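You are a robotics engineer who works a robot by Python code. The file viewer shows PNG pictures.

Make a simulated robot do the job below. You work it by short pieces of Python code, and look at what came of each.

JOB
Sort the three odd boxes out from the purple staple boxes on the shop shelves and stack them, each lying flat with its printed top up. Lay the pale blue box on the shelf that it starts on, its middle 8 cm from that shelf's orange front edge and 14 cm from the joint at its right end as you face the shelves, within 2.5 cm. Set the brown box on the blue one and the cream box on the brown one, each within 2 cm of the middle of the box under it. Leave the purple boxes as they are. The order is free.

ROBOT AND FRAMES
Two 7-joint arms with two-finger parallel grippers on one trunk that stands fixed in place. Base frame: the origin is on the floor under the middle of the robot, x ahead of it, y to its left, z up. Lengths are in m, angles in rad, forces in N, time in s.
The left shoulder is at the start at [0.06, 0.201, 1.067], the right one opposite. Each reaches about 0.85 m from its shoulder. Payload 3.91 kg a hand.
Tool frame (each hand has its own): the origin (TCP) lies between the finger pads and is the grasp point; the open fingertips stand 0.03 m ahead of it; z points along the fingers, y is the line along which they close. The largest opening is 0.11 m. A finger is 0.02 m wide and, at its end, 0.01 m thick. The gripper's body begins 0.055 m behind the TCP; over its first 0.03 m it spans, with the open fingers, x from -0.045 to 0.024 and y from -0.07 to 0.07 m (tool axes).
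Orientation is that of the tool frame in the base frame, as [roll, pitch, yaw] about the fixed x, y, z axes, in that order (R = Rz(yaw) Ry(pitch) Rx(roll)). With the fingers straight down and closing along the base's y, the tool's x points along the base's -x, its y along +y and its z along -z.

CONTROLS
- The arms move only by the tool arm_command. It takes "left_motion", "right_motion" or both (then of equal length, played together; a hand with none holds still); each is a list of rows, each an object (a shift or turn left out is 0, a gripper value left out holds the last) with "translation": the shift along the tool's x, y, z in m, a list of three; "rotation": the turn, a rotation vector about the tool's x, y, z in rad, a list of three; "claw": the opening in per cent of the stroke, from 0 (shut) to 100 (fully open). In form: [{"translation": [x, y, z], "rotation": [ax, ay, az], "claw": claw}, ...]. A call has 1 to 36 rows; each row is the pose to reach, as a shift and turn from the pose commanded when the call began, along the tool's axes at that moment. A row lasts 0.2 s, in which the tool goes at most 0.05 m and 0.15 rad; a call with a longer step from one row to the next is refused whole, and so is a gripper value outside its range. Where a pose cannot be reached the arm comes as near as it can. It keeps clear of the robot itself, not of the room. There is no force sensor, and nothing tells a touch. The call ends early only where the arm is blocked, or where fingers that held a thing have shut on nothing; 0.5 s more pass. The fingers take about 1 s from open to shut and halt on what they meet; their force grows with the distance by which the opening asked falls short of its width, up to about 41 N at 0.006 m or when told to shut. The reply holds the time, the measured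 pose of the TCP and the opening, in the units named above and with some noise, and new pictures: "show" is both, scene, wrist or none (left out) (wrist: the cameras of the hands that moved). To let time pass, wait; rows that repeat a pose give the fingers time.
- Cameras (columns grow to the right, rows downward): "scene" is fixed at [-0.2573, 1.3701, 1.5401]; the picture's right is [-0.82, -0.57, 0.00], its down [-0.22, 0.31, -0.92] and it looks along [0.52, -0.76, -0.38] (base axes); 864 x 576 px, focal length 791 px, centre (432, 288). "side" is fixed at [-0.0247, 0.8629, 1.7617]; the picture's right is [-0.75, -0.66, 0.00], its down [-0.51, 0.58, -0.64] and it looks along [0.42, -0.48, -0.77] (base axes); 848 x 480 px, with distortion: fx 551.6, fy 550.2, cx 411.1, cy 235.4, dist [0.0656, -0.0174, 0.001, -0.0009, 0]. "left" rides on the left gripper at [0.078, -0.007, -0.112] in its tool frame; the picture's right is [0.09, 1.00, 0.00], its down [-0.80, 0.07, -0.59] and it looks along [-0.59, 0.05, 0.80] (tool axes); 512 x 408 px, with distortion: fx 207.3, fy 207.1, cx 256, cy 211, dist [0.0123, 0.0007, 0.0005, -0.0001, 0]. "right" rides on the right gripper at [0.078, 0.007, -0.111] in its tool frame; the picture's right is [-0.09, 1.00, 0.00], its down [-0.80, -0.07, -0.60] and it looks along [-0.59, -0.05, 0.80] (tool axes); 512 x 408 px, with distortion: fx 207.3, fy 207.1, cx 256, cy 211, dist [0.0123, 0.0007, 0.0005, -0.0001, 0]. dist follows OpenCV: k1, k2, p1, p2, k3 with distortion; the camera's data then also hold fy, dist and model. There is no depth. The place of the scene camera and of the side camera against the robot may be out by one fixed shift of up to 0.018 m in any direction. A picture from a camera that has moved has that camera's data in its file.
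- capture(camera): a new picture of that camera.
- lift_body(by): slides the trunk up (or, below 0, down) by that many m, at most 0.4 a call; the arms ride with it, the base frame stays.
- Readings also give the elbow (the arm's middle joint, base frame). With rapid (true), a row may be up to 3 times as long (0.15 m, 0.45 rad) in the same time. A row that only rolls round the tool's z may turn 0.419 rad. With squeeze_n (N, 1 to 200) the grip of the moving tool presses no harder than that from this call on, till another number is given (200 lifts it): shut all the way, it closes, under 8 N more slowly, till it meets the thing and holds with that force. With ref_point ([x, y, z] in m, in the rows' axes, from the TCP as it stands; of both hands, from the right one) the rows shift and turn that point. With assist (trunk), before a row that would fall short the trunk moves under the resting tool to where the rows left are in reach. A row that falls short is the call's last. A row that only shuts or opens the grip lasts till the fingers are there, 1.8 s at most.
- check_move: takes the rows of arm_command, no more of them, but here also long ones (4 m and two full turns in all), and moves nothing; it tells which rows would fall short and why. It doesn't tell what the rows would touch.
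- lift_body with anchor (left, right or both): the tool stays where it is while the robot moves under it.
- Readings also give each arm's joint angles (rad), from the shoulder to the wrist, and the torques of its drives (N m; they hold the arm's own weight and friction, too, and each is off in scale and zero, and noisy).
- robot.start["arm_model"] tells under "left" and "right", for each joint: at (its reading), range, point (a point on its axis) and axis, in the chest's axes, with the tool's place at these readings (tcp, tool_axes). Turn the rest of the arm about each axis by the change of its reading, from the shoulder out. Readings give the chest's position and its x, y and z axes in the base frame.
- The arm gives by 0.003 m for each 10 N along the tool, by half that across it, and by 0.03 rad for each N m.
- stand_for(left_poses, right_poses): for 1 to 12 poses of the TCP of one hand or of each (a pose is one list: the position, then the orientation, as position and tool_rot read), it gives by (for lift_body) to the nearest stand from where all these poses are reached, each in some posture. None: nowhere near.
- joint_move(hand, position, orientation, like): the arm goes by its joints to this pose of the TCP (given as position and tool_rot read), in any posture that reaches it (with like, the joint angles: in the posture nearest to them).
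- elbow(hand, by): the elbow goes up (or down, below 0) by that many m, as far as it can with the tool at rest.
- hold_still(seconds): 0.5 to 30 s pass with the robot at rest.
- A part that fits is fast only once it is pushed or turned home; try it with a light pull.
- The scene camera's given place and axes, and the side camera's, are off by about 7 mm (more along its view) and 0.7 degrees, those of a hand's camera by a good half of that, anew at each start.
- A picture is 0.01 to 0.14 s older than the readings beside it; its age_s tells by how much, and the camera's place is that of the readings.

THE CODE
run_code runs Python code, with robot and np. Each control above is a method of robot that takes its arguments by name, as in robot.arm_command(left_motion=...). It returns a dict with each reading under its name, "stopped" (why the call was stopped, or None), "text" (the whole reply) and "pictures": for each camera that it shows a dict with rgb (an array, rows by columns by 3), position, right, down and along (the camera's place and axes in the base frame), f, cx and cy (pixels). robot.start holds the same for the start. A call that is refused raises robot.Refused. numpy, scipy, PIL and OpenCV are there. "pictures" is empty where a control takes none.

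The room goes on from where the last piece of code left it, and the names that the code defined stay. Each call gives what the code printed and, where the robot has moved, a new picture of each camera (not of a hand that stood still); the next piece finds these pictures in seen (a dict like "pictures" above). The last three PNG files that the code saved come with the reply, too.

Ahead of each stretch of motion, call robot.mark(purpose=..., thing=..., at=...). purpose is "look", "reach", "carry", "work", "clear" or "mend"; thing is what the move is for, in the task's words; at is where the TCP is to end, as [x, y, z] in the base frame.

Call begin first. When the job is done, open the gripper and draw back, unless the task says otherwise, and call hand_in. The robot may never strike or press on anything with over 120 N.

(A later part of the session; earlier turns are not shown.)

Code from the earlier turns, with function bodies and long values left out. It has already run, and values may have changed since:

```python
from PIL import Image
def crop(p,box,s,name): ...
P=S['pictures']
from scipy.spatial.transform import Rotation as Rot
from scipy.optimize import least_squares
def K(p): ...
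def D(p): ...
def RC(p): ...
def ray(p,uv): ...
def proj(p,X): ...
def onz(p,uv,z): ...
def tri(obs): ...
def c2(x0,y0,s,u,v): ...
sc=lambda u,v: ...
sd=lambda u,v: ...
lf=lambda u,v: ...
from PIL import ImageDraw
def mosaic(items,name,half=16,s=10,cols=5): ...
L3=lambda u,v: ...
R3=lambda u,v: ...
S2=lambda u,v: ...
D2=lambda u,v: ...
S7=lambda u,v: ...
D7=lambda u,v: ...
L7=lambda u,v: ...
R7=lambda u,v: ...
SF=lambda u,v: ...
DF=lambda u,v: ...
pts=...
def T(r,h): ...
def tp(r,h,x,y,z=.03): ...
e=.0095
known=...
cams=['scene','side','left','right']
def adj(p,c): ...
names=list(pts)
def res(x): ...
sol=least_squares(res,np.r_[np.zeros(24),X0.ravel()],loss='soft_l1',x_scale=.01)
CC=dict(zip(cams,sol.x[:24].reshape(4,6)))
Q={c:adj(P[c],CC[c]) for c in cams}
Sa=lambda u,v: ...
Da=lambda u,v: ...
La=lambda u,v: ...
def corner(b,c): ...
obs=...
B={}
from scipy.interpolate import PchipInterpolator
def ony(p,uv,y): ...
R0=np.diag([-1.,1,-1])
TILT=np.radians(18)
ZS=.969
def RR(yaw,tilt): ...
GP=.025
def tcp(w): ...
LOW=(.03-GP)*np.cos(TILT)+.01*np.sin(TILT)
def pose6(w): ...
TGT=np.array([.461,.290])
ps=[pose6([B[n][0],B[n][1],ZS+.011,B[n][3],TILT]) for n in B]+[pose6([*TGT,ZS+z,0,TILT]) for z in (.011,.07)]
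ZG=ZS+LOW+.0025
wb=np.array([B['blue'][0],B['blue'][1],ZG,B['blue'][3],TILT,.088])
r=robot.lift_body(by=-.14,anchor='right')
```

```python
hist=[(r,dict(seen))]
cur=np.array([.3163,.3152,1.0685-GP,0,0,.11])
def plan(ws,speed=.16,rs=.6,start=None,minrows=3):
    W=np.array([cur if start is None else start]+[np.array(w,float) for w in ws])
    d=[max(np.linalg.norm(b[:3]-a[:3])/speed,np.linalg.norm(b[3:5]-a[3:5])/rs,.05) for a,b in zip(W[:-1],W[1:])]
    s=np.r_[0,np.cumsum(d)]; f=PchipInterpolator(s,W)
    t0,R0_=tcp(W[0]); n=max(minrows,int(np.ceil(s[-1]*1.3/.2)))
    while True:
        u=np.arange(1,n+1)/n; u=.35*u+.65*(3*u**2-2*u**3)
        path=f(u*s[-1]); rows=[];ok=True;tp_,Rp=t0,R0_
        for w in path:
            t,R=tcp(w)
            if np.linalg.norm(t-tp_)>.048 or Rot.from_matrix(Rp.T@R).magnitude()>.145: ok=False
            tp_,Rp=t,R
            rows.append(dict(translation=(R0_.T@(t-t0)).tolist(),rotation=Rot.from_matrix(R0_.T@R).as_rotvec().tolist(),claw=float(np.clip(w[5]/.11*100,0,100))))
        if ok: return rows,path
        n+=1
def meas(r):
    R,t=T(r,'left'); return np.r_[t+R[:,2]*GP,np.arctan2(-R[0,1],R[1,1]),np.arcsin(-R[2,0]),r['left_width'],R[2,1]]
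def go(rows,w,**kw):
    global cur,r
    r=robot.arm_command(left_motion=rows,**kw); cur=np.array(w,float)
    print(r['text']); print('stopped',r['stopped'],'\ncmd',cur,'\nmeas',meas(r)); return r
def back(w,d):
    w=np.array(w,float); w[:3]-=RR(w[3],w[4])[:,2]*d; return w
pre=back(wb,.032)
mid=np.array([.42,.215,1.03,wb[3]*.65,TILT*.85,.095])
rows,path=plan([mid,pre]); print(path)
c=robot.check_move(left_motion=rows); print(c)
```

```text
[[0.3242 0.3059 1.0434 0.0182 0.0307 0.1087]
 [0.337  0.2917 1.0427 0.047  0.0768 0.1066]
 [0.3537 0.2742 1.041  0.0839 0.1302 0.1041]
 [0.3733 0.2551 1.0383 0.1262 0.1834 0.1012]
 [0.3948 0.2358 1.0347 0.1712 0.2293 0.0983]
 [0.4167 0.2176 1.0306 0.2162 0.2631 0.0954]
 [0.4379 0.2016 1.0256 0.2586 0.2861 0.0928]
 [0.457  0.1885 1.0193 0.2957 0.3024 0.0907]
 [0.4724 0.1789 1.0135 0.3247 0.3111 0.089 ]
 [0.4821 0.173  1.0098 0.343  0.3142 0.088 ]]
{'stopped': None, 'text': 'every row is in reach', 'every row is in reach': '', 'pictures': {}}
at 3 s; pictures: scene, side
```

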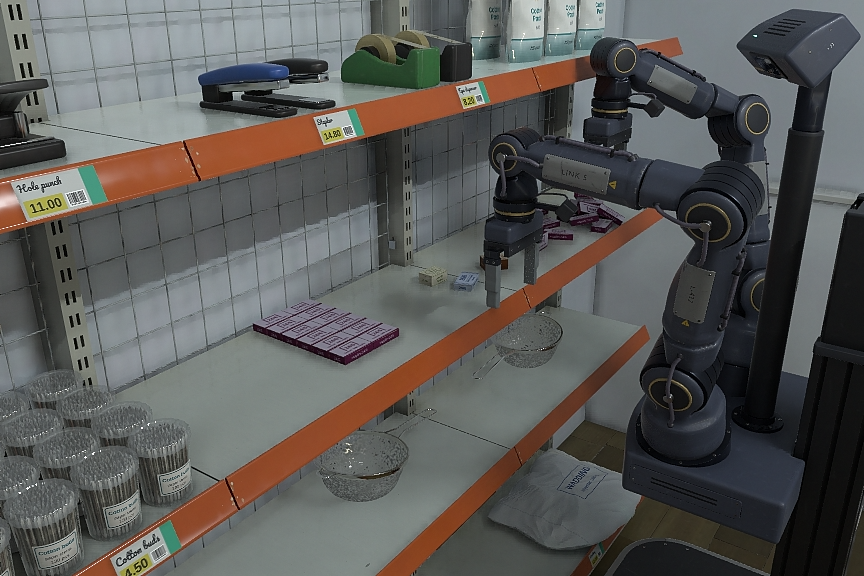

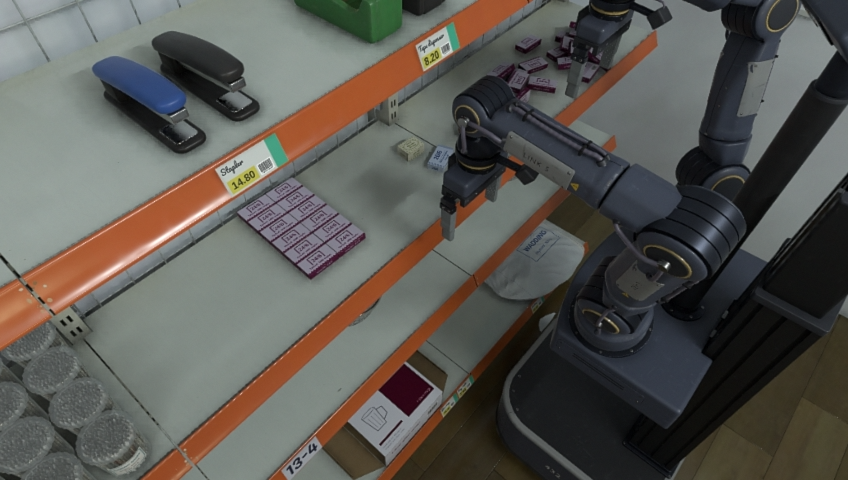

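```python
go(rows,pre,show='both')
def cam(pics,c): return adj(pics[c],CC[c])
def overlay(q,boxes,name,box=None,s=4,gain=1.3):
    if box is None:
        uv=np.concatenate([proj(q,[corner(b,(i,j,k_)) for i in(-1,1) for j in(-1,1) for k_ in(0,1)]) for b in boxes]); box=tuple(int(v) for v in np.r_[uv.min(0)-25,uv.max(0)+25])
    a=np.clip(q['rgb']*gain,0,255).astype(np.uint8)
    im=Image.fromarray(a).crop(box); im=im.resize((im.width*s,im.height*s),Image.BICUBIC); d=ImageDraw.Draw(im)
    for b in boxes:
        for i in(-1,1):
            for j in(-1,1):
                for k_ in(0,1):
                    x,y=(proj(q,corner(b,(i,j,k_)))[0]+.5-box[:2])*s; d.ellipse([x-2,y-2,x+2,y+2],fill=(255,0,0) if k_ else (0,255,0))
    im.save(name); print(name,box,s)
hist.append((r,r['pictures'])); print(r['pictures'].keys())
overlay(cam(r['pictures'],'left'),B.values(),'a.png',(120,130,360,270),6)
```

```text
t: 5.8
left_position: [0.474, 0.1677, 1.0314]
left_tool_rot: [3.138, 0.314, -2.799]
left_width: 0.0873
left_joint angles: [-0.176, 0.25, 0.297, 1.539, -0.63, 1.332, 0.897]
left_joint torques: [-2.61, -6.8, 2.15, -6.72, -0.17, -0.28, 0.01]
left_elbow: [0.1433, 0.2977, 1.2369]
right_position: [0.308, -0.0153, 1.1773]
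right_tool_rot: [-3.142, -0.002, 3.141]
right_width: 0.1101
right_joint angles: [-0.777, 0.316, 0.223, 1.124, -0.281, 1.995, 0.922]
right_joint torques: [-2.31, -7.14, 1.19, -6.0, -0.02, 0.05, 0.01]
right_elbow: [0.1349, -0.2453, 1.2538]
left joints allow a turn about the tool's z of: [4.014, -2.094]
trunk travel left (down, up): [-0.371, 0.219]
chest position: [0.0018, 0.0, 0.928]
chest axes: [[1.0, 0.0, -0.0014], [0.0, 1.0, -0.0004], [0.0014, 0.0004, 1.0]]
stopped None 
cmd [0.4821 0.173  1.0098 0.343  0.3142 0.088 ] 
meas [0.4812 0.1704 1.0076 0.3437 0.314  0.0873 0.0034]
dict_keys(['scene', 'left'])
a.png (120, 130, 360, 270) 6
at 6 s; pictures: scene, left, side, a.png
```

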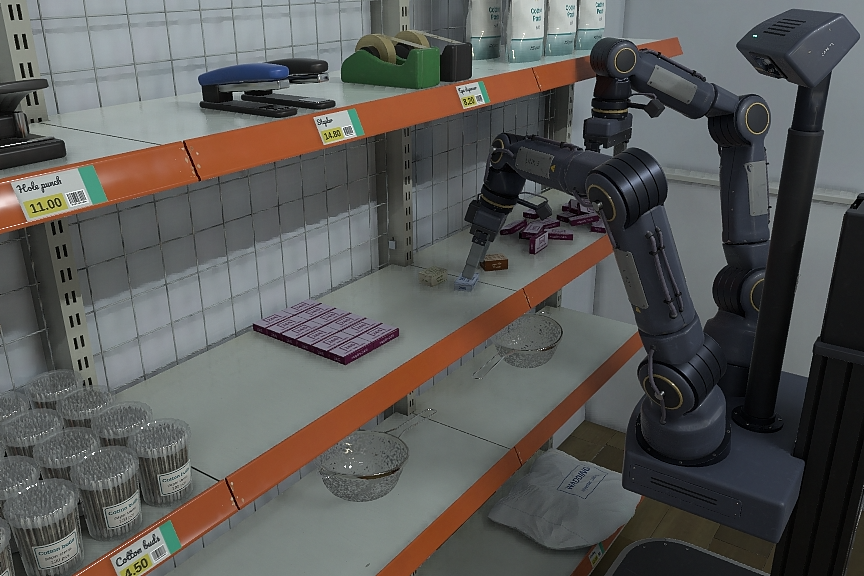

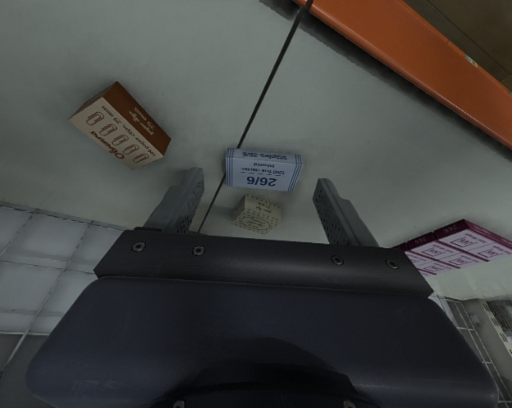

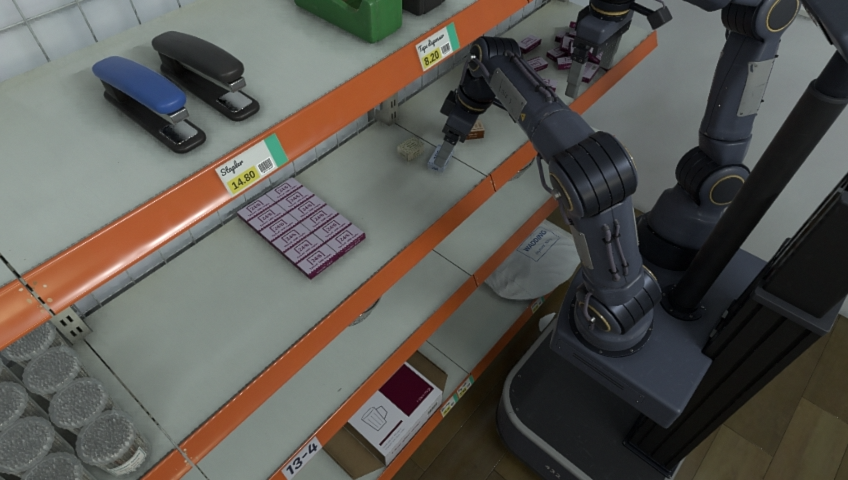

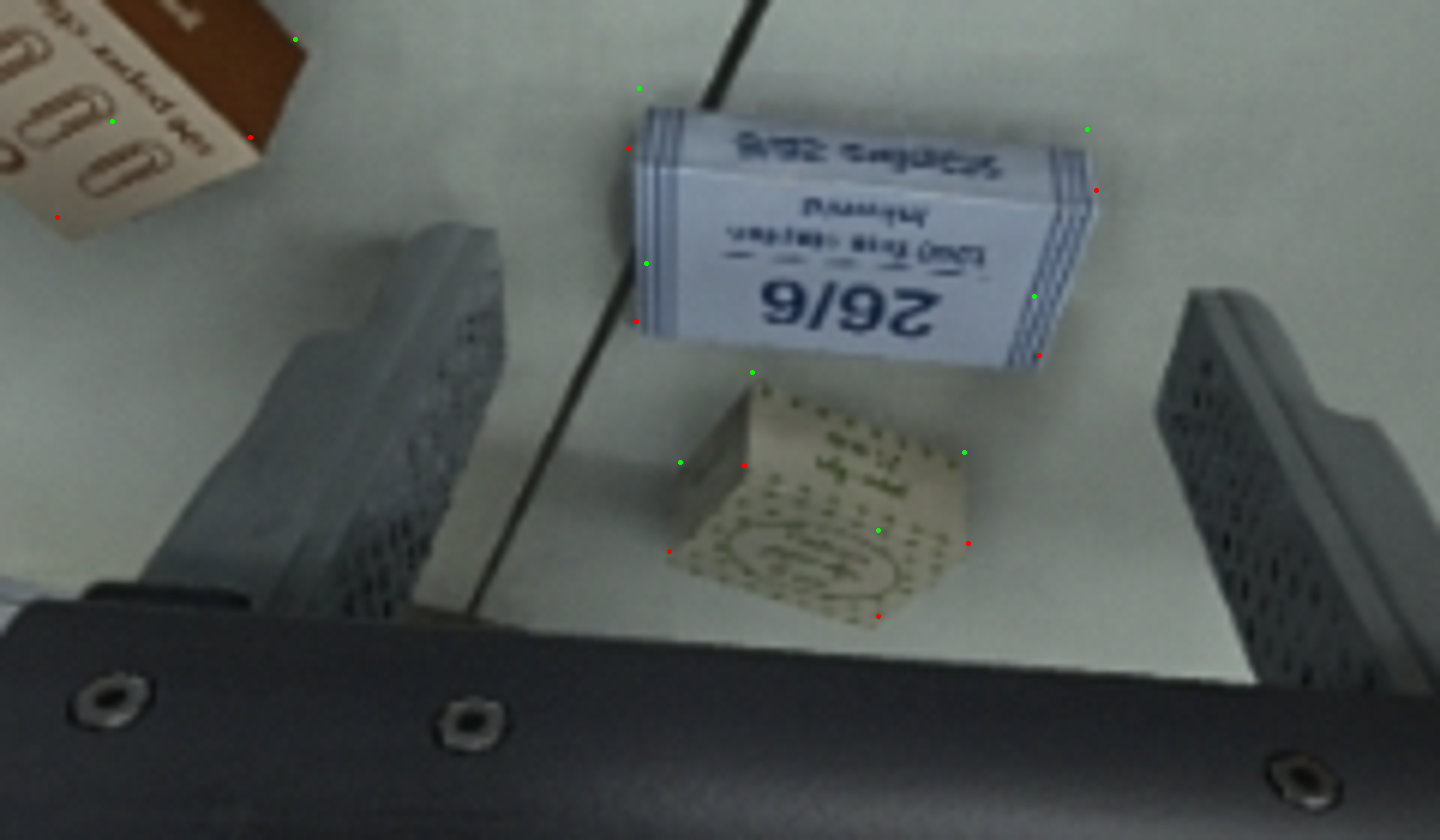

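```python
P2=dict(seen); r2=r; P1=hist[0][1]; r1=hist[0][0]
print(P2['left']['position'],r['pictures']['left']['position'])
def crop2(p,box,s,name,g=1.4): crop(np.clip(p['rgb']*g,0,255).astype(np.uint8),box,s,name)
crop2(P2['left'],(60,0,340,245),5,'a.png')
crop2(P2['scene'],(440,235,520,300),14,'b.png')
crop2(P2['side'],(415,120,495,180),14,'c.png')
for c,o in (('scene',(440,235)),('side',(415,120))):
    for x,y in ((-e,.0527),(e,.0527),(e,.0437),(-e,-.0437),(e,-.0437)): print(c,x,y,((proj(Q[c],tp(r,'left',x,y))[0]+.5-o)*14).round())
```

```text
[0.3757 0.125  1.1141] [0.3757 0.125  1.1141]
scene -0.0095 0.0527 [297. 575.]
scene 0.0095 0.0527 [431. 630.]
scene 0.0095 0.0437 [446. 605.]
scene -0.0095 -0.0437 [457. 331.]
scene 0.0095 -0.0437 [584. 382.]
side -0.0095 0.0527 [252. 600.]
side 0.0095 0.0527 [371. 664.]
side 0.0095 0.0437 [393. 623.]
side -0.0095 -0.0437 [479. 186.]
side 0.0095 -0.0437 [592. 247.]
at 6 s; pictures: a.png, b.png, c.png
```

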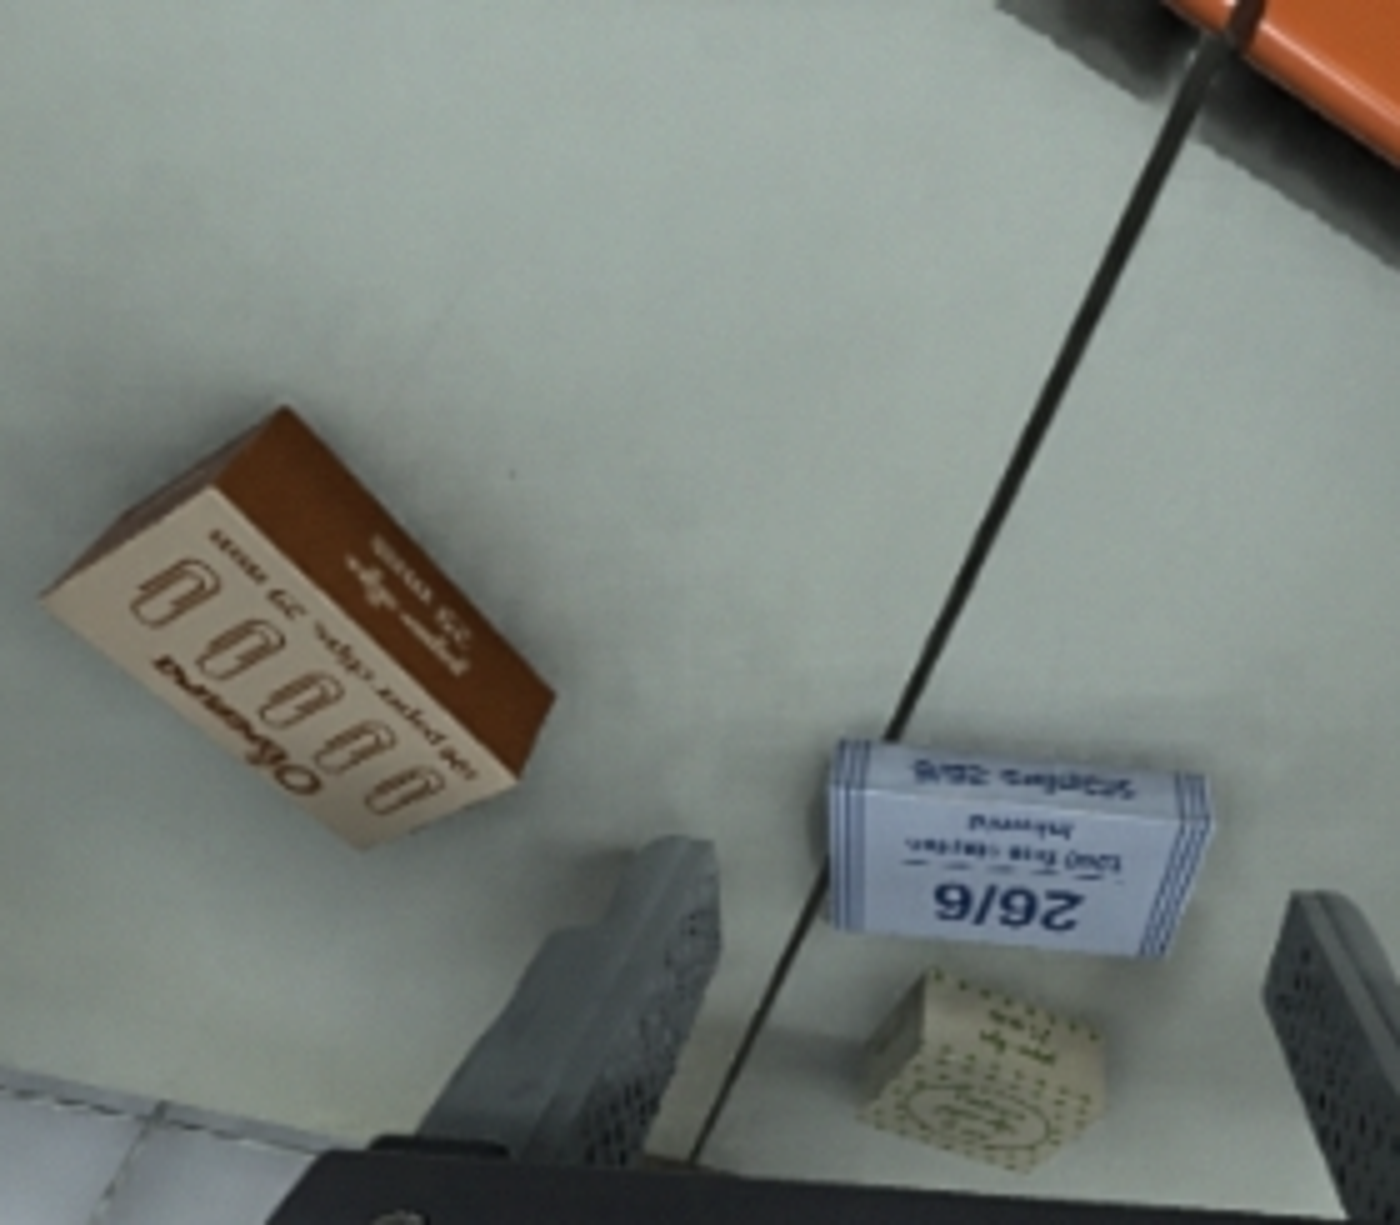

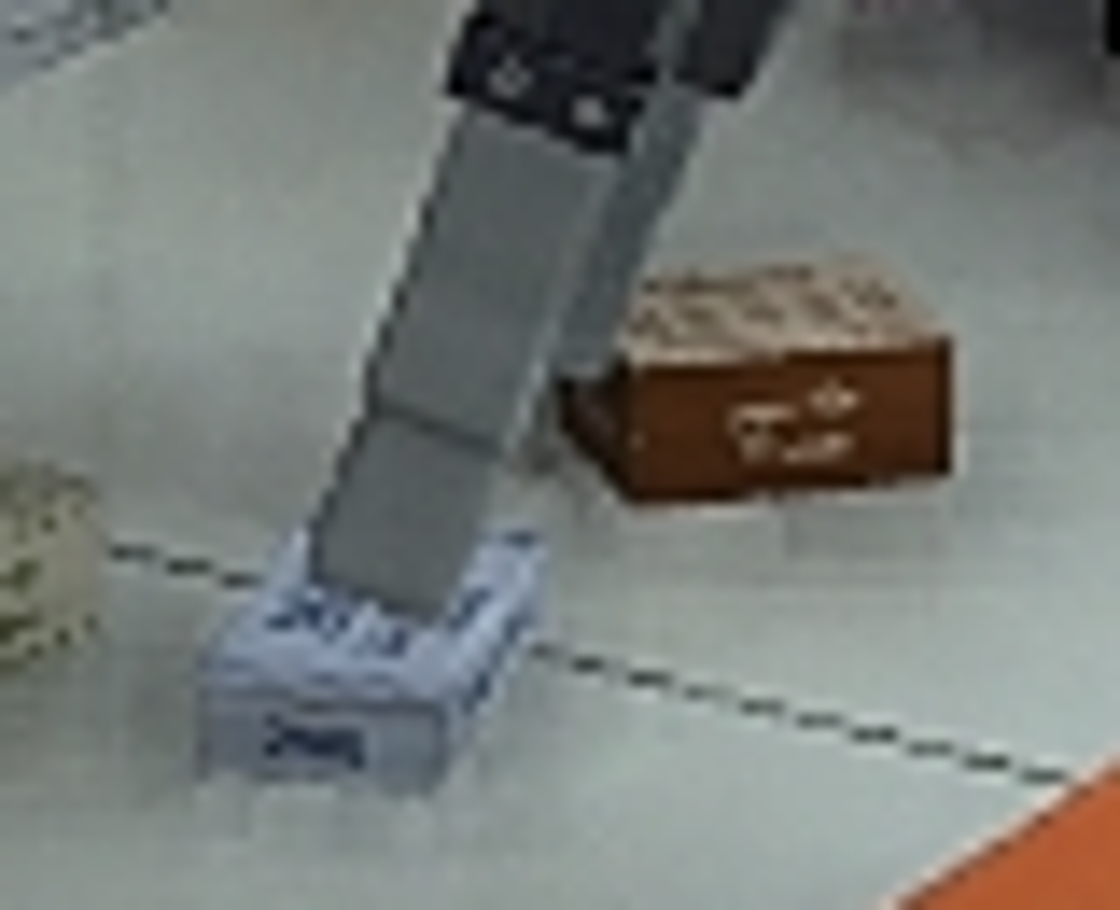

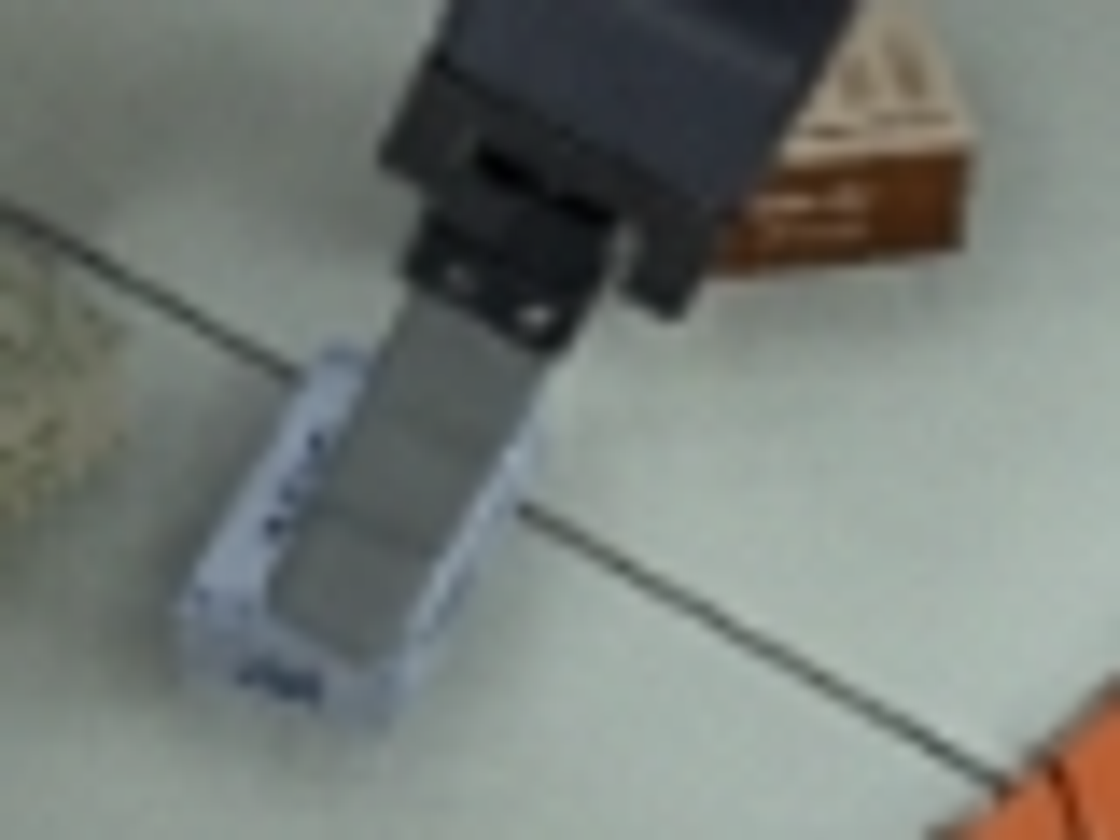

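```python
V={c:(P[c],c) for c in cams}; V['l2']=(P2['left'],'left'); V['l1']=(P1['left'],'left')
L2=lambda u,v:('l2',c2(60,0,5,u,v)); Sb=lambda u,v:('scene',c2(440,235,14,u,v)); Db=lambda u,v:('side',c2(415,120,14,u,v))
obs['brown']+=[((-1,-1,0),L2(286,402)),((-1,-1,1),L2(211,484)),((1,-1,1),L2(37,600)),((1,1,1),L2(362,852)),((-1,1,1),L2(520,782)),((-1,1,0),L2(558,693)),((-1,-1,1),Db(972,143))]
obs['blue']+=[((-1,-1,0),L2(835,738)),((-1,1,0),L2(1209,773)),((-1,1,1),L2(1217,821)),((-1,-1,1),L2(826,785)),((1,-1,1),L2(829,929)),((1,1,1),L2(1169,958))]
obs['cream']+=[((-1,-1,0),L2(927,966)),((-1,-1,1),L2(922,1044)),((1,-1,1),L2(855,1119)),((1,1,1),L2(1031,1174)),((-1,1,1),L2(1109,1110)),((-1,1,0),L2(1104,1031))]
pts['jt']+=[L2(1235,45),('l1',(114.5,199.0))]; pts['jb']+=[('l1',(126.0,170.3))]
known+=[(tp(r2,'left',-e,.0527),Sb(305,575)),(tp(r2,'left',e,.0527),Sb(438,625)),(tp(r2,'left',-e,.0527),Db(262,607)),(tp(r2,'left',e,.0527),Db(375,672)),
(tp(r2,'left',e,.0437),L2(1292,892)),(tp(r2,'left',-e,.0437),L2(1262,998)),(tp(r2,'left',e,-.0437),L2(713,841)),(tp(r2,'left',-e,-.0437),L2(722,948))]
bn=list(B); extra=['left','l1','l2']
def views(x):
    C=dict(zip(cams,x[:24].reshape(4,6))); E=dict(zip(extra,x[24:42].reshape(3,6)))
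    return C,E,{v:adj(p,C[c]+E.get(v,0)) for v,(p,c) in V.items()}
def res2(x):
    C,E,Q=views(x); Bb=dict(zip(bn,x[42:63].reshape(3,7))); X=dict(zip(names,x[63:].reshape(-1,3)))
    G={v:[] for v in V}
    for n in names:
        if n[:2] in('br','cr'): continue
        for c,uv in pts[n]: G[c].append((X[n],uv,.6))
    for n in bn:
        for k_,(c,uv) in obs[n]: G[c].append((corner(Bb[n],k_),uv,.5))
    for Y,(c,uv) in known: G[c].append((Y,uv,1.2 if V[c][1] in('left','right') else .6))
    r=[]
    for v,g in G.items(): r+=list(((proj(Q[v],[a[0] for a in g])-np.array([a[1] for a in g]))/np.array([a[2] for a in g])[:,None]).ravel())
    for i,c in enumerate(cams): r+=list(C[c][:3]/(.012 if i<2 else .004))+list(C[c][3:]/(.012 if i<2 else .007))
    for v in extra: r+=list(E[v][:3]/.0004)+list(E[v][3:]/.002)
    r+=[(X['jt'][2]-X['et'][2])/.002,(X['jt'][2]-X['lt'][2])/.002,(Bb['blue'][2]-Bb['brown'][2])/.0003,(Bb['blue'][2]-Bb['cream'][2])/.0003]+list((X['jt']-X['j2t'])[1:2]/.002)+list((X['lt']-X['ut'])[1:2]/.002)
    return np.array(r)
s2=least_squares(res2,np.r_[sol.x[:24],np.zeros(18),np.concatenate([B[n] for n in bn]),sol.x[24:]],loss='soft_l1',x_scale=.01,max_nfev=40)
CC,E,Q=views(s2.x); B=dict(zip(bn,s2.x[42:63].reshape(3,7))); XX=dict(zip(names,s2.x[63:].reshape(-1,3)))
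print(np.sqrt(np.mean(s2.fun**2)),abs(s2.fun).max()); 
for d_ in (CC,E,B): 
    for a,b in d_.items(): print(a,b)
for n in ['jt','jb','lt','lb','p1b','ub']: print(n,XX[n])
```

```text
0.5153752037576403 2.194976517424834
scene [ 0.0087  0.0023  0.0063  0.0029 -0.0098  0.0028]
side [ 0.0064  0.004   0.0097  0.0041 -0.0044 -0.0059]
left [-0.0022 -0.0013 -0.0038 -0.0008 -0.0054 -0.0087]
right [-0.0021 -0.0018  0.0014 -0.0031 -0.003   0.005 ]
left [ 0.0001  0.0002  0.      0.0001 -0.0003 -0.0001]
l1 [ 0.      0.0002  0.     -0.001   0.     -0.0007]
l2 [-0.0001 -0.0005 -0.0001  0.0008 -0.0001  0.0003]
blue [0.4924 0.1771 0.9695 0.3425 0.0343 0.0647 0.0127]
cream [ 0.5542  0.1997  0.9694 -0.0776  0.0329  0.0463  0.0212]
brown [ 0.4979  0.0672  0.9694 -0.6946  0.0356  0.0482  0.0213]
jt [0.3876 0.1497 0.9769]
jb [0.3668 0.1502 0.9411]
lt [0.3877 0.8661 0.977 ]
lb [0.3684 0.8662 0.94  ]
p1b [0.4673 0.5579 0.969 ]
ub [0.368  0.8669 1.3385]
at 6 s; pictures: none, as the robot has not moved
```

```python
ZS=.9695
m=meas(r); cur[:3]=m[:3]
wb=np.array([B['blue'][0],B['blue'][1],ZS+LOW+.002,B['blue'][3],TILT,.088])
rows,path=plan([wb],speed=.06)
rows.append(dict(rows[-1],claw=0.))
w=wb.copy(); w[5]=0
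go(rows,w,squeeze_n=15,show='both')
overlay(cam(r['pictures'],'left'),B.values(),'a.png',(160,130,360,270),6)
crop2(r['pictures']['scene'],(420,235,520,310),10,'b.png')
```

```text
t: 9.2
left_position: [0.4851, 0.1767, 1.0057]
left_tool_rot: [3.139, 0.313, -2.796]
left_width: 0.0644
left_joint angles: [-0.147, 0.279, 0.274, 1.578, -0.642, 1.251, 0.892]
left_joint torques: [-3.2, -6.09, 2.02, -5.92, -0.03, -0.29, 0.08]
left_elbow: [0.1522, 0.2992, 1.2364]
right_position: [0.3079, -0.0153, 1.1772]
right_tool_rot: [-3.142, -0.002, 3.141]
right_width: 0.1101
right_joint angles: [-0.777, 0.316, 0.223, 1.126, -0.281, 1.995, 0.922]
right_joint torques: [-2.37, -7.06, 1.32, -5.99, 0.0, 0.07, -0.01]
right_elbow: [0.1349, -0.2453, 1.2538]
left joints allow a turn about the tool's z of: [4.014, -2.094]
trunk travel left (down, up): [-0.371, 0.219]
chest position: [0.0017, 0.0, 0.9281]
chest axes: [[1.0, 0.0, -0.0013], [0.0, 1.0, -0.0003], [0.0013, 0.0003, 1.0]]
stopped None 
cmd [0.4924 0.1771 0.9793 0.3425 0.3142 0.    ] 
meas [0.4923 0.1794 0.9819 0.3464 0.313  0.0644 0.0025]
a.png (160, 130, 360, 270) 6
at 9 s; pictures: scene, left, side, a.png, b.png
```

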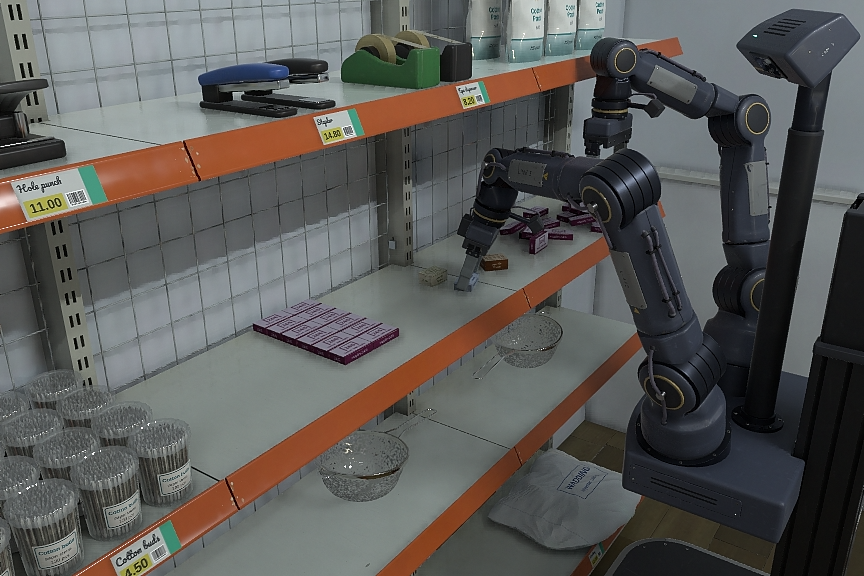

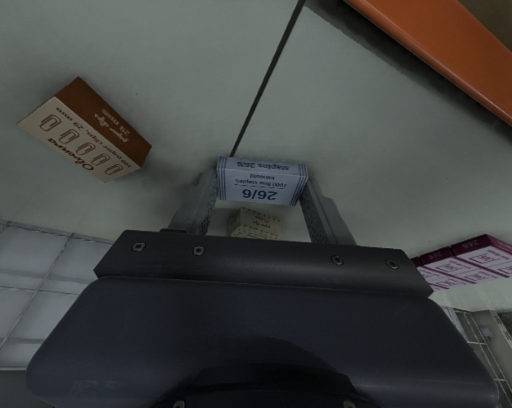

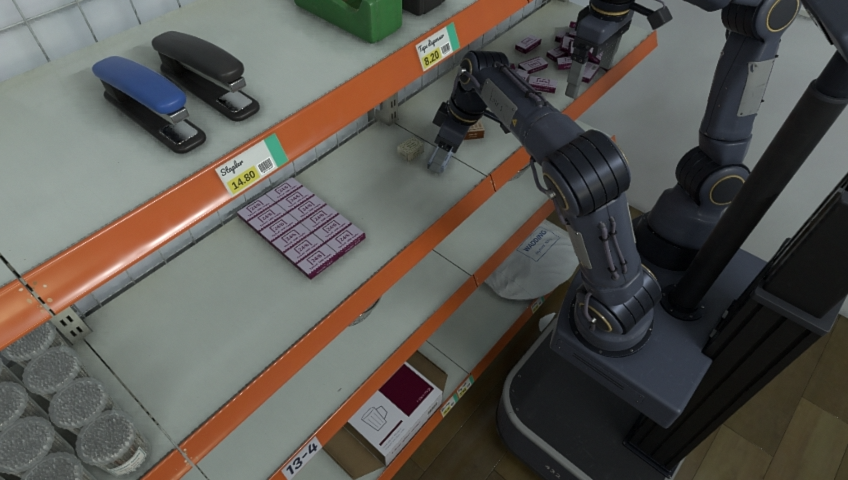

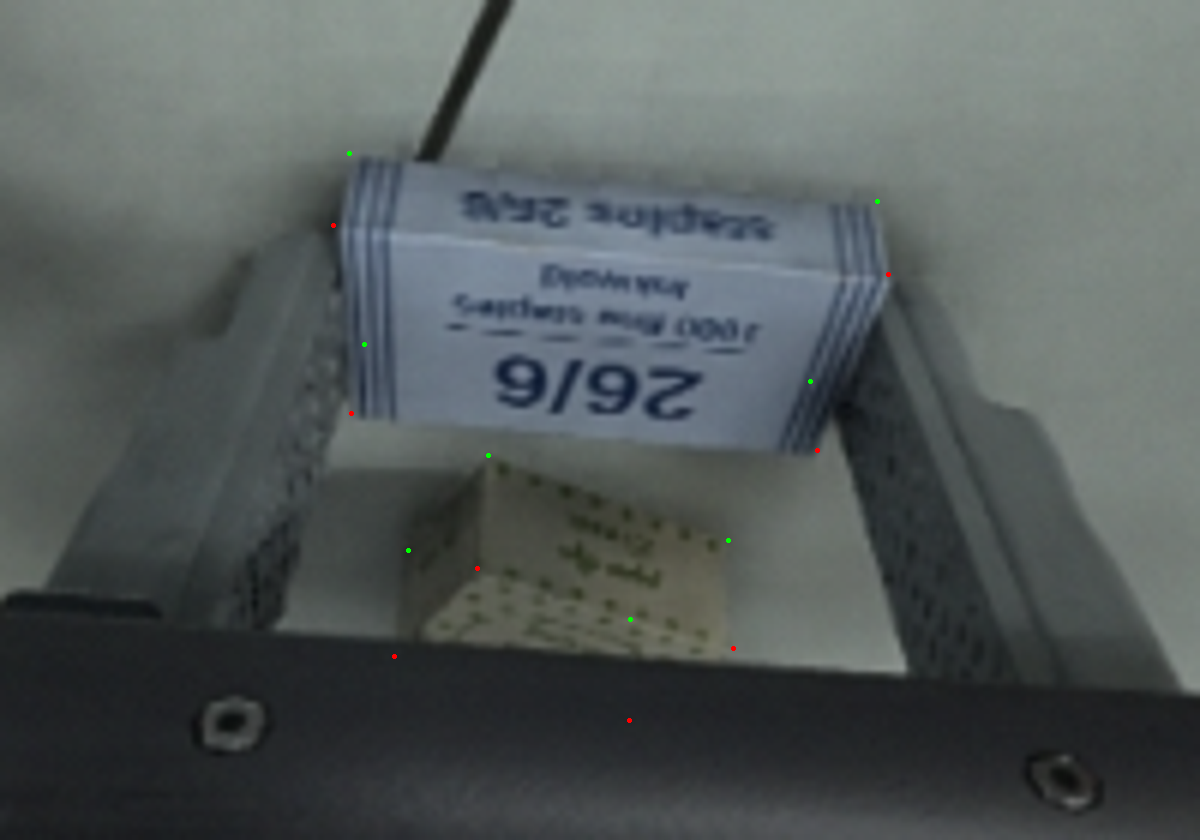

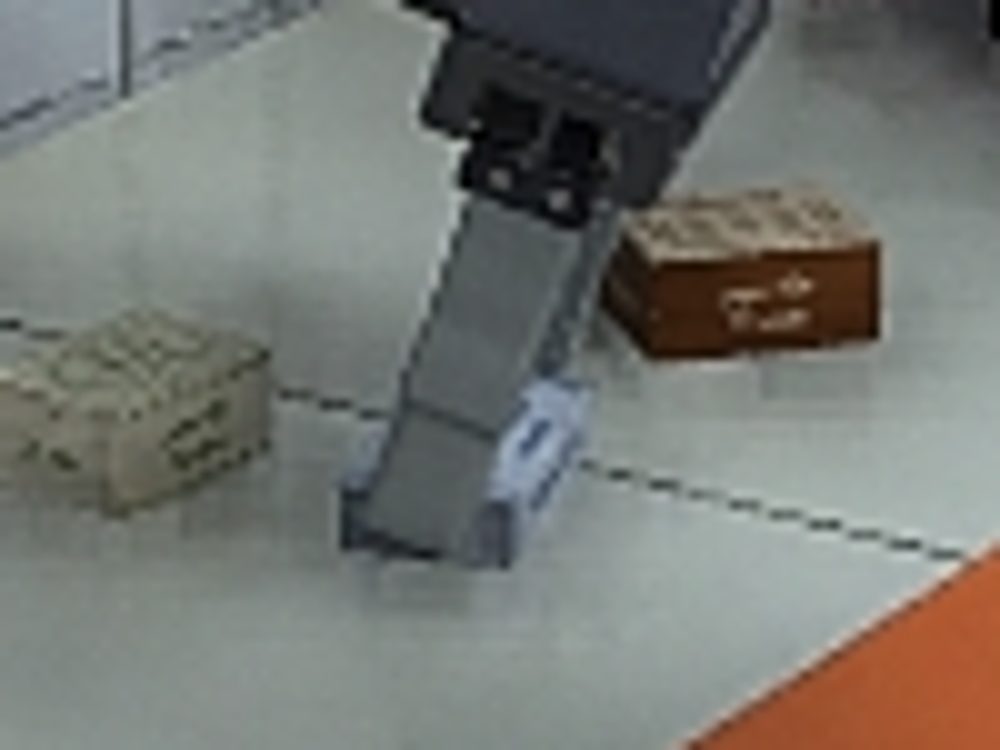

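```python
cur[:3]+=pre[:3]-m[:3]
gb=meas(r)
wt=np.array([TGT[0]+.0005,TGT[1],gb[2],0,TILT,0])
def carry(w0,wt,h0,h1):
    a=w0.copy(); a[2]+=h0*.75; a[:2]+=(wt[:2]-w0[:2])*.03
    b=(w0+wt)/2; b[2]=max(w0[2]+h0,wt[2]+h1)
    c=wt.copy(); c[2]+=h1*.75; c[:2]-=(wt[:2]-w0[:2])*.02
    return [a,b,c,wt]
robot.mark(purpose='carry',thing='pale blue box',at=[float(v) for v in tcp(wt)[0]])
rows,path=plan(carry(cur,wt,.022,.022),speed=.1); print(path)
go(rows,wt,show='both')
bb=B['blue'].copy(); bb[:2]=TGT; bb[3]=0
overlay(cam(r['pictures'],'left'),[bb],'a.png',(160,130,360,270),6)
overlay(cam(r['pictures'],'scene'),[bb],'b.png',None,10)
```

```text
[[0.493  0.1806 0.9908 0.3425 0.3142 0.    ]
 [0.492  0.1841 0.9986 0.3416 0.3142 0.    ]
 [0.4888 0.1951 1.0014 0.3101 0.3142 0.    ]
 [0.4832 0.2146 1.0033 0.2418 0.3142 0.    ]
 [0.4773 0.2353 1.0039 0.1698 0.3142 0.    ]
 [0.4711 0.2565 1.0033 0.098  0.3142 0.    ]
 [0.4654 0.2763 1.0016 0.0316 0.3142 0.    ]
 [0.4624 0.2869 0.999  0.001  0.3142 0.    ]
 [0.4617 0.2894 0.9914 0.     0.3142 0.    ]
 [0.4615 0.29   0.9819 0.     0.3142 0.    ]]
t: 12.3
left_position: [0.4534, 0.2879, 1.0055]
left_tool_rot: [-3.14, 0.315, -3.137]
left_width: 0.0644
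left_joint angles: [0.129, 0.063, 0.178, 1.674, -0.401, 1.121, 0.119]
left_joint torques: [-2.36, -5.84, 2.3, -6.95, -0.09, -0.5, 0.07]
left_elbow: [0.0793, 0.3193, 1.245]
right_position: [0.308, -0.015, 1.1772]
right_tool_rot: [-3.14, -0.002, 3.141]
right_width: 0.1101
right_joint angles: [-0.777, 0.316, 0.223, 1.124, -0.281, 1.995, 0.922]
right_joint torques: [-2.25, -7.09, 1.46, -5.82, -0.03, 0.06, -0.01]
right_elbow: [0.1349, -0.2453, 1.2538]
left joints allow a turn about the tool's z of: [3.142, -2.793]
trunk travel left (down, up): [-0.371, 0.219]
chest position: [0.0017, 0.0003, 0.928]
chest axes: [[1.0, 0.0, -0.0013], [0.0, 1.0, -0.0006], [0.0013, 0.0006, 1.0]]
stopped None 
cmd [0.4615 0.29   0.9819 0.     0.3142 0.    ] 
meas [ 0.4611  0.2879  0.9817  0.0041  0.315   0.0644 -0.0015]
a.png (160, 130, 360, 270) 6
b.png (403, 268, 489, 340) 10
at 12 s; pictures: scene, left, side, a.png, b.png
```

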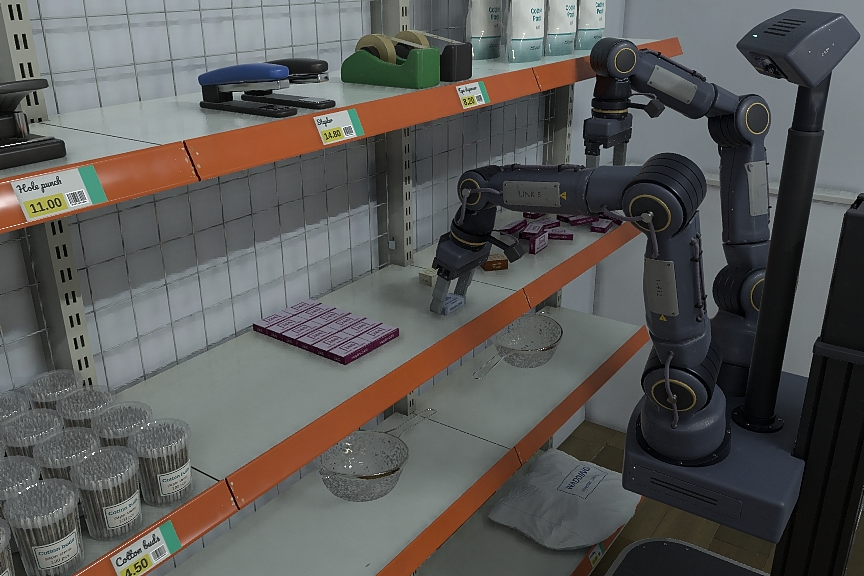

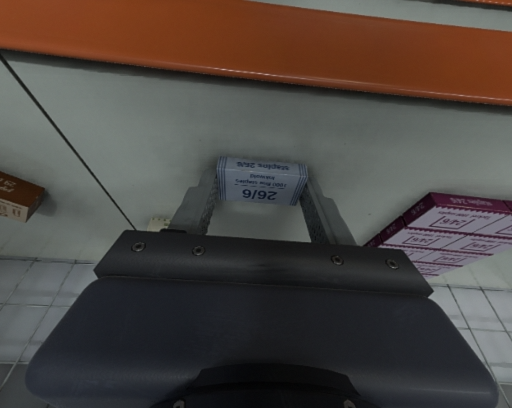

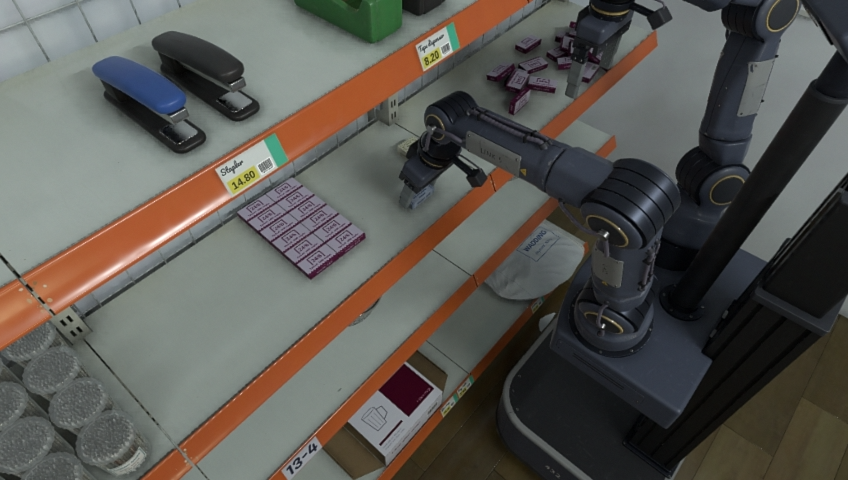

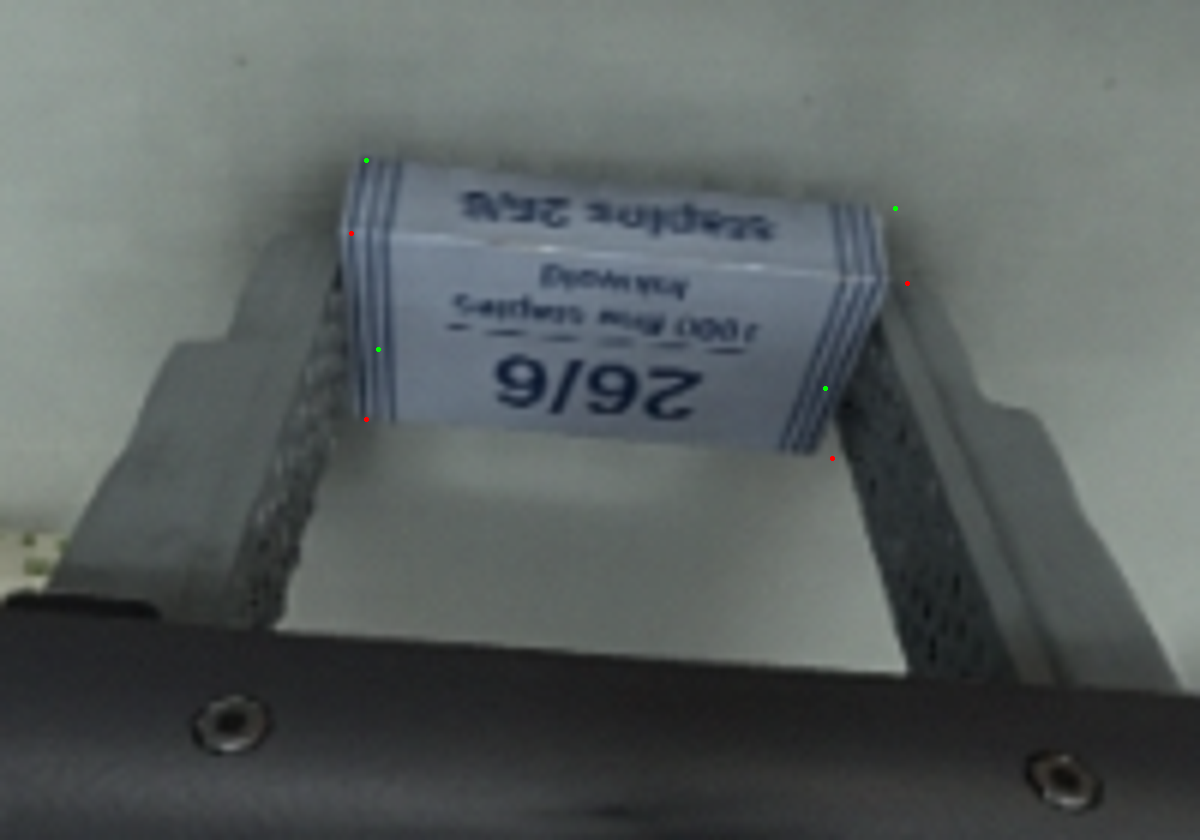

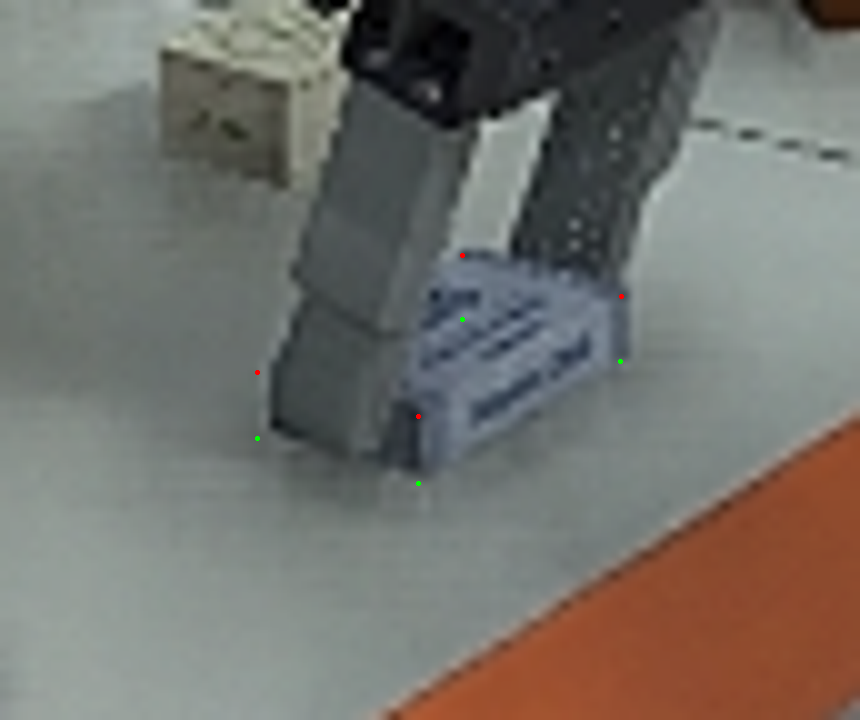

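```python
pb=meas(r)
robot.mark(purpose='clear',thing='pale blue box',at=[float(v) for v in tcp(cur)[0]])
w=cur.copy(); w[5]=.08
go([dict(claw=.08/.11*100)],w)
wr=np.array([B['brown'][0],B['brown'][1],ZS+LOW+.005,B['brown'][3],TILT,.08])
a=cur.copy(); a[2]+=.022; a[1]-=.002
c_=back(wr,.027); c_[1]+=.002
b=(a+c_)/2; b[2]=1.015
rows,path=plan([a,b,c_,wr],speed=.12); print(path)
rows+= [dict(rows[-1],claw=0.)]
ck=robot.check_move(left_motion=rows); print(ck['text'])
if 'every row' in ck['text'] and r['left_width']>.076:
    robot.mark(purpose='reach',thing='brown box',at=[float(v) for v in tcp(wr)[0]])
    w=wr.copy(); w[5]=0
    go(rows,w,show='both')
    overlay(cam(r['pictures'],'left'),[B['brown']],'a.png',(160,130,360,270),6)
    overlay(cam(r['pictures'],'scene'),[bb,B['brown'],B['cream']],'b.png',None,8)
```

```text
t: 13.1
left_position: [0.4536, 0.2879, 1.0057]
left_tool_rot: [-3.141, 0.315, -3.139]
left_width: 0.0803
left_joint angles: [0.129, 0.063, 0.178, 1.67, -0.401, 1.122, 0.117]
left_joint torques: [-2.21, -6.02, 2.1, -6.52, 0.04, -0.55, 0.06]
left_elbow: [0.0793, 0.3193, 1.245]
right_position: [0.308, -0.015, 1.1772]
right_tool_rot: [-3.14, -0.002, 3.141]
right_width: 0.1101
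right_joint angles: [-0.777, 0.316, 0.223, 1.124, -0.281, 1.995, 0.922]
right_joint torques: [-2.32, -7.16, 1.3, -5.87, -0.01, 0.06, 0.01]
right_elbow: [0.1349, -0.2453, 1.2538]
left joints allow a turn about the tool's z of: [3.142, -2.793]
trunk travel left (down, up): [-0.371, 0.219]
chest position: [0.0016, 0.0003, 0.928]
chest axes: [[1.0, 0.0, -0.0012], [0.0, 1.0, -0.0006], [0.0012, 0.0006, 1.0]]
stopped None 
cmd [0.4615 0.29   0.9819 0.     0.3142 0.08  ] 
meas [ 0.4613  0.2879  0.9819  0.0024  0.315   0.0803 -0.0006]
[[ 0.4615  0.2896  0.9923  0.      0.3142  0.08  ]
 [ 0.4615  0.2882  1.0035  0.      0.3142  0.08  ]
 [ 0.462   0.2829  1.0069 -0.0116  0.3142  0.08  ]
 [ 0.4639  0.2689  1.01   -0.0547  0.3142  0.08  ]
 [ 0.467   0.2466  1.0125 -0.1285  0.3142  0.08  ]
 [ 0.4711  0.2189  1.0142 -0.2217  0.3142  0.08  ]
 [ 0.4751  0.1909  1.0149 -0.3154  0.3142  0.08  ]
 [ 0.4784  0.1662  1.0149 -0.3983  0.3142  0.08  ]
 [ 0.4813  0.1391  1.0143 -0.4947  0.3142  0.08  ]
 [ 0.4841  0.1133  1.0131 -0.5865  0.3142  0.08  ]
 [ 0.487   0.0925  1.0114 -0.6549  0.3142  0.08  ]
 [ 0.4899  0.0789  1.0093 -0.6899  0.3142  0.08  ]
 [ 0.4928  0.0721  1.005  -0.6946  0.3142  0.08  ]
 [ 0.4958  0.0686  0.9923 -0.6946  0.3142  0.08  ]
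 [ 0.4979  0.0672  0.9823 -0.6946  0.3142  0.08  ]]
every row is in reach
t: 21.6
left_position: [0.4909, 0.0688, 1.0055]
left_tool_rot: [-3.137, 0.314, 2.45]
left_width: 0.0001
left_joint angles: [-0.157, 0.393, 0.389, 1.489, -0.419, 1.175, -0.082]
left_joint torques: [-3.7, -7.74, 2.68, -6.74, 0.17, -0.42, 0.08]
left_elbow: [0.1897, 0.288, 1.2299]
right_position: [0.3084, -0.0152, 1.1771]
right_tool_rot: [-3.142, -0.002, 3.141]
right_width: 0.1101
right_joint angles: [-0.777, 0.316, 0.223, 1.124, -0.281, 1.995, 0.922]
right_joint torques: [-2.36, -7.08, 1.44, -5.7, -0.01, 0.05, -0.01]
right_elbow: [0.1314, -0.2413, 1.2557]
left joints allow a turn about the tool's z of: [3.142, -3.316]
trunk travel left (down, up): [-0.371, 0.219]
chest position: [0.0017, 0.0008, 0.9262]
chest axes: [[1.0, 0.0, -0.0015], [0.0, 1.0, -0.0003], [0.0015, 0.0003, 1.0]]
stopped None 
cmd [ 0.4979  0.0672  0.9823 -0.6946  0.3142  0.    ] 
meas [ 0.4968  0.0638  0.9817 -0.693   0.314   0.0001 -0.0044]
a.png (160, 130, 360, 270) 6
b.png (393, 227, 532, 340) 8
at 22 s; pictures: scene, left, side, a.png, b.png
```

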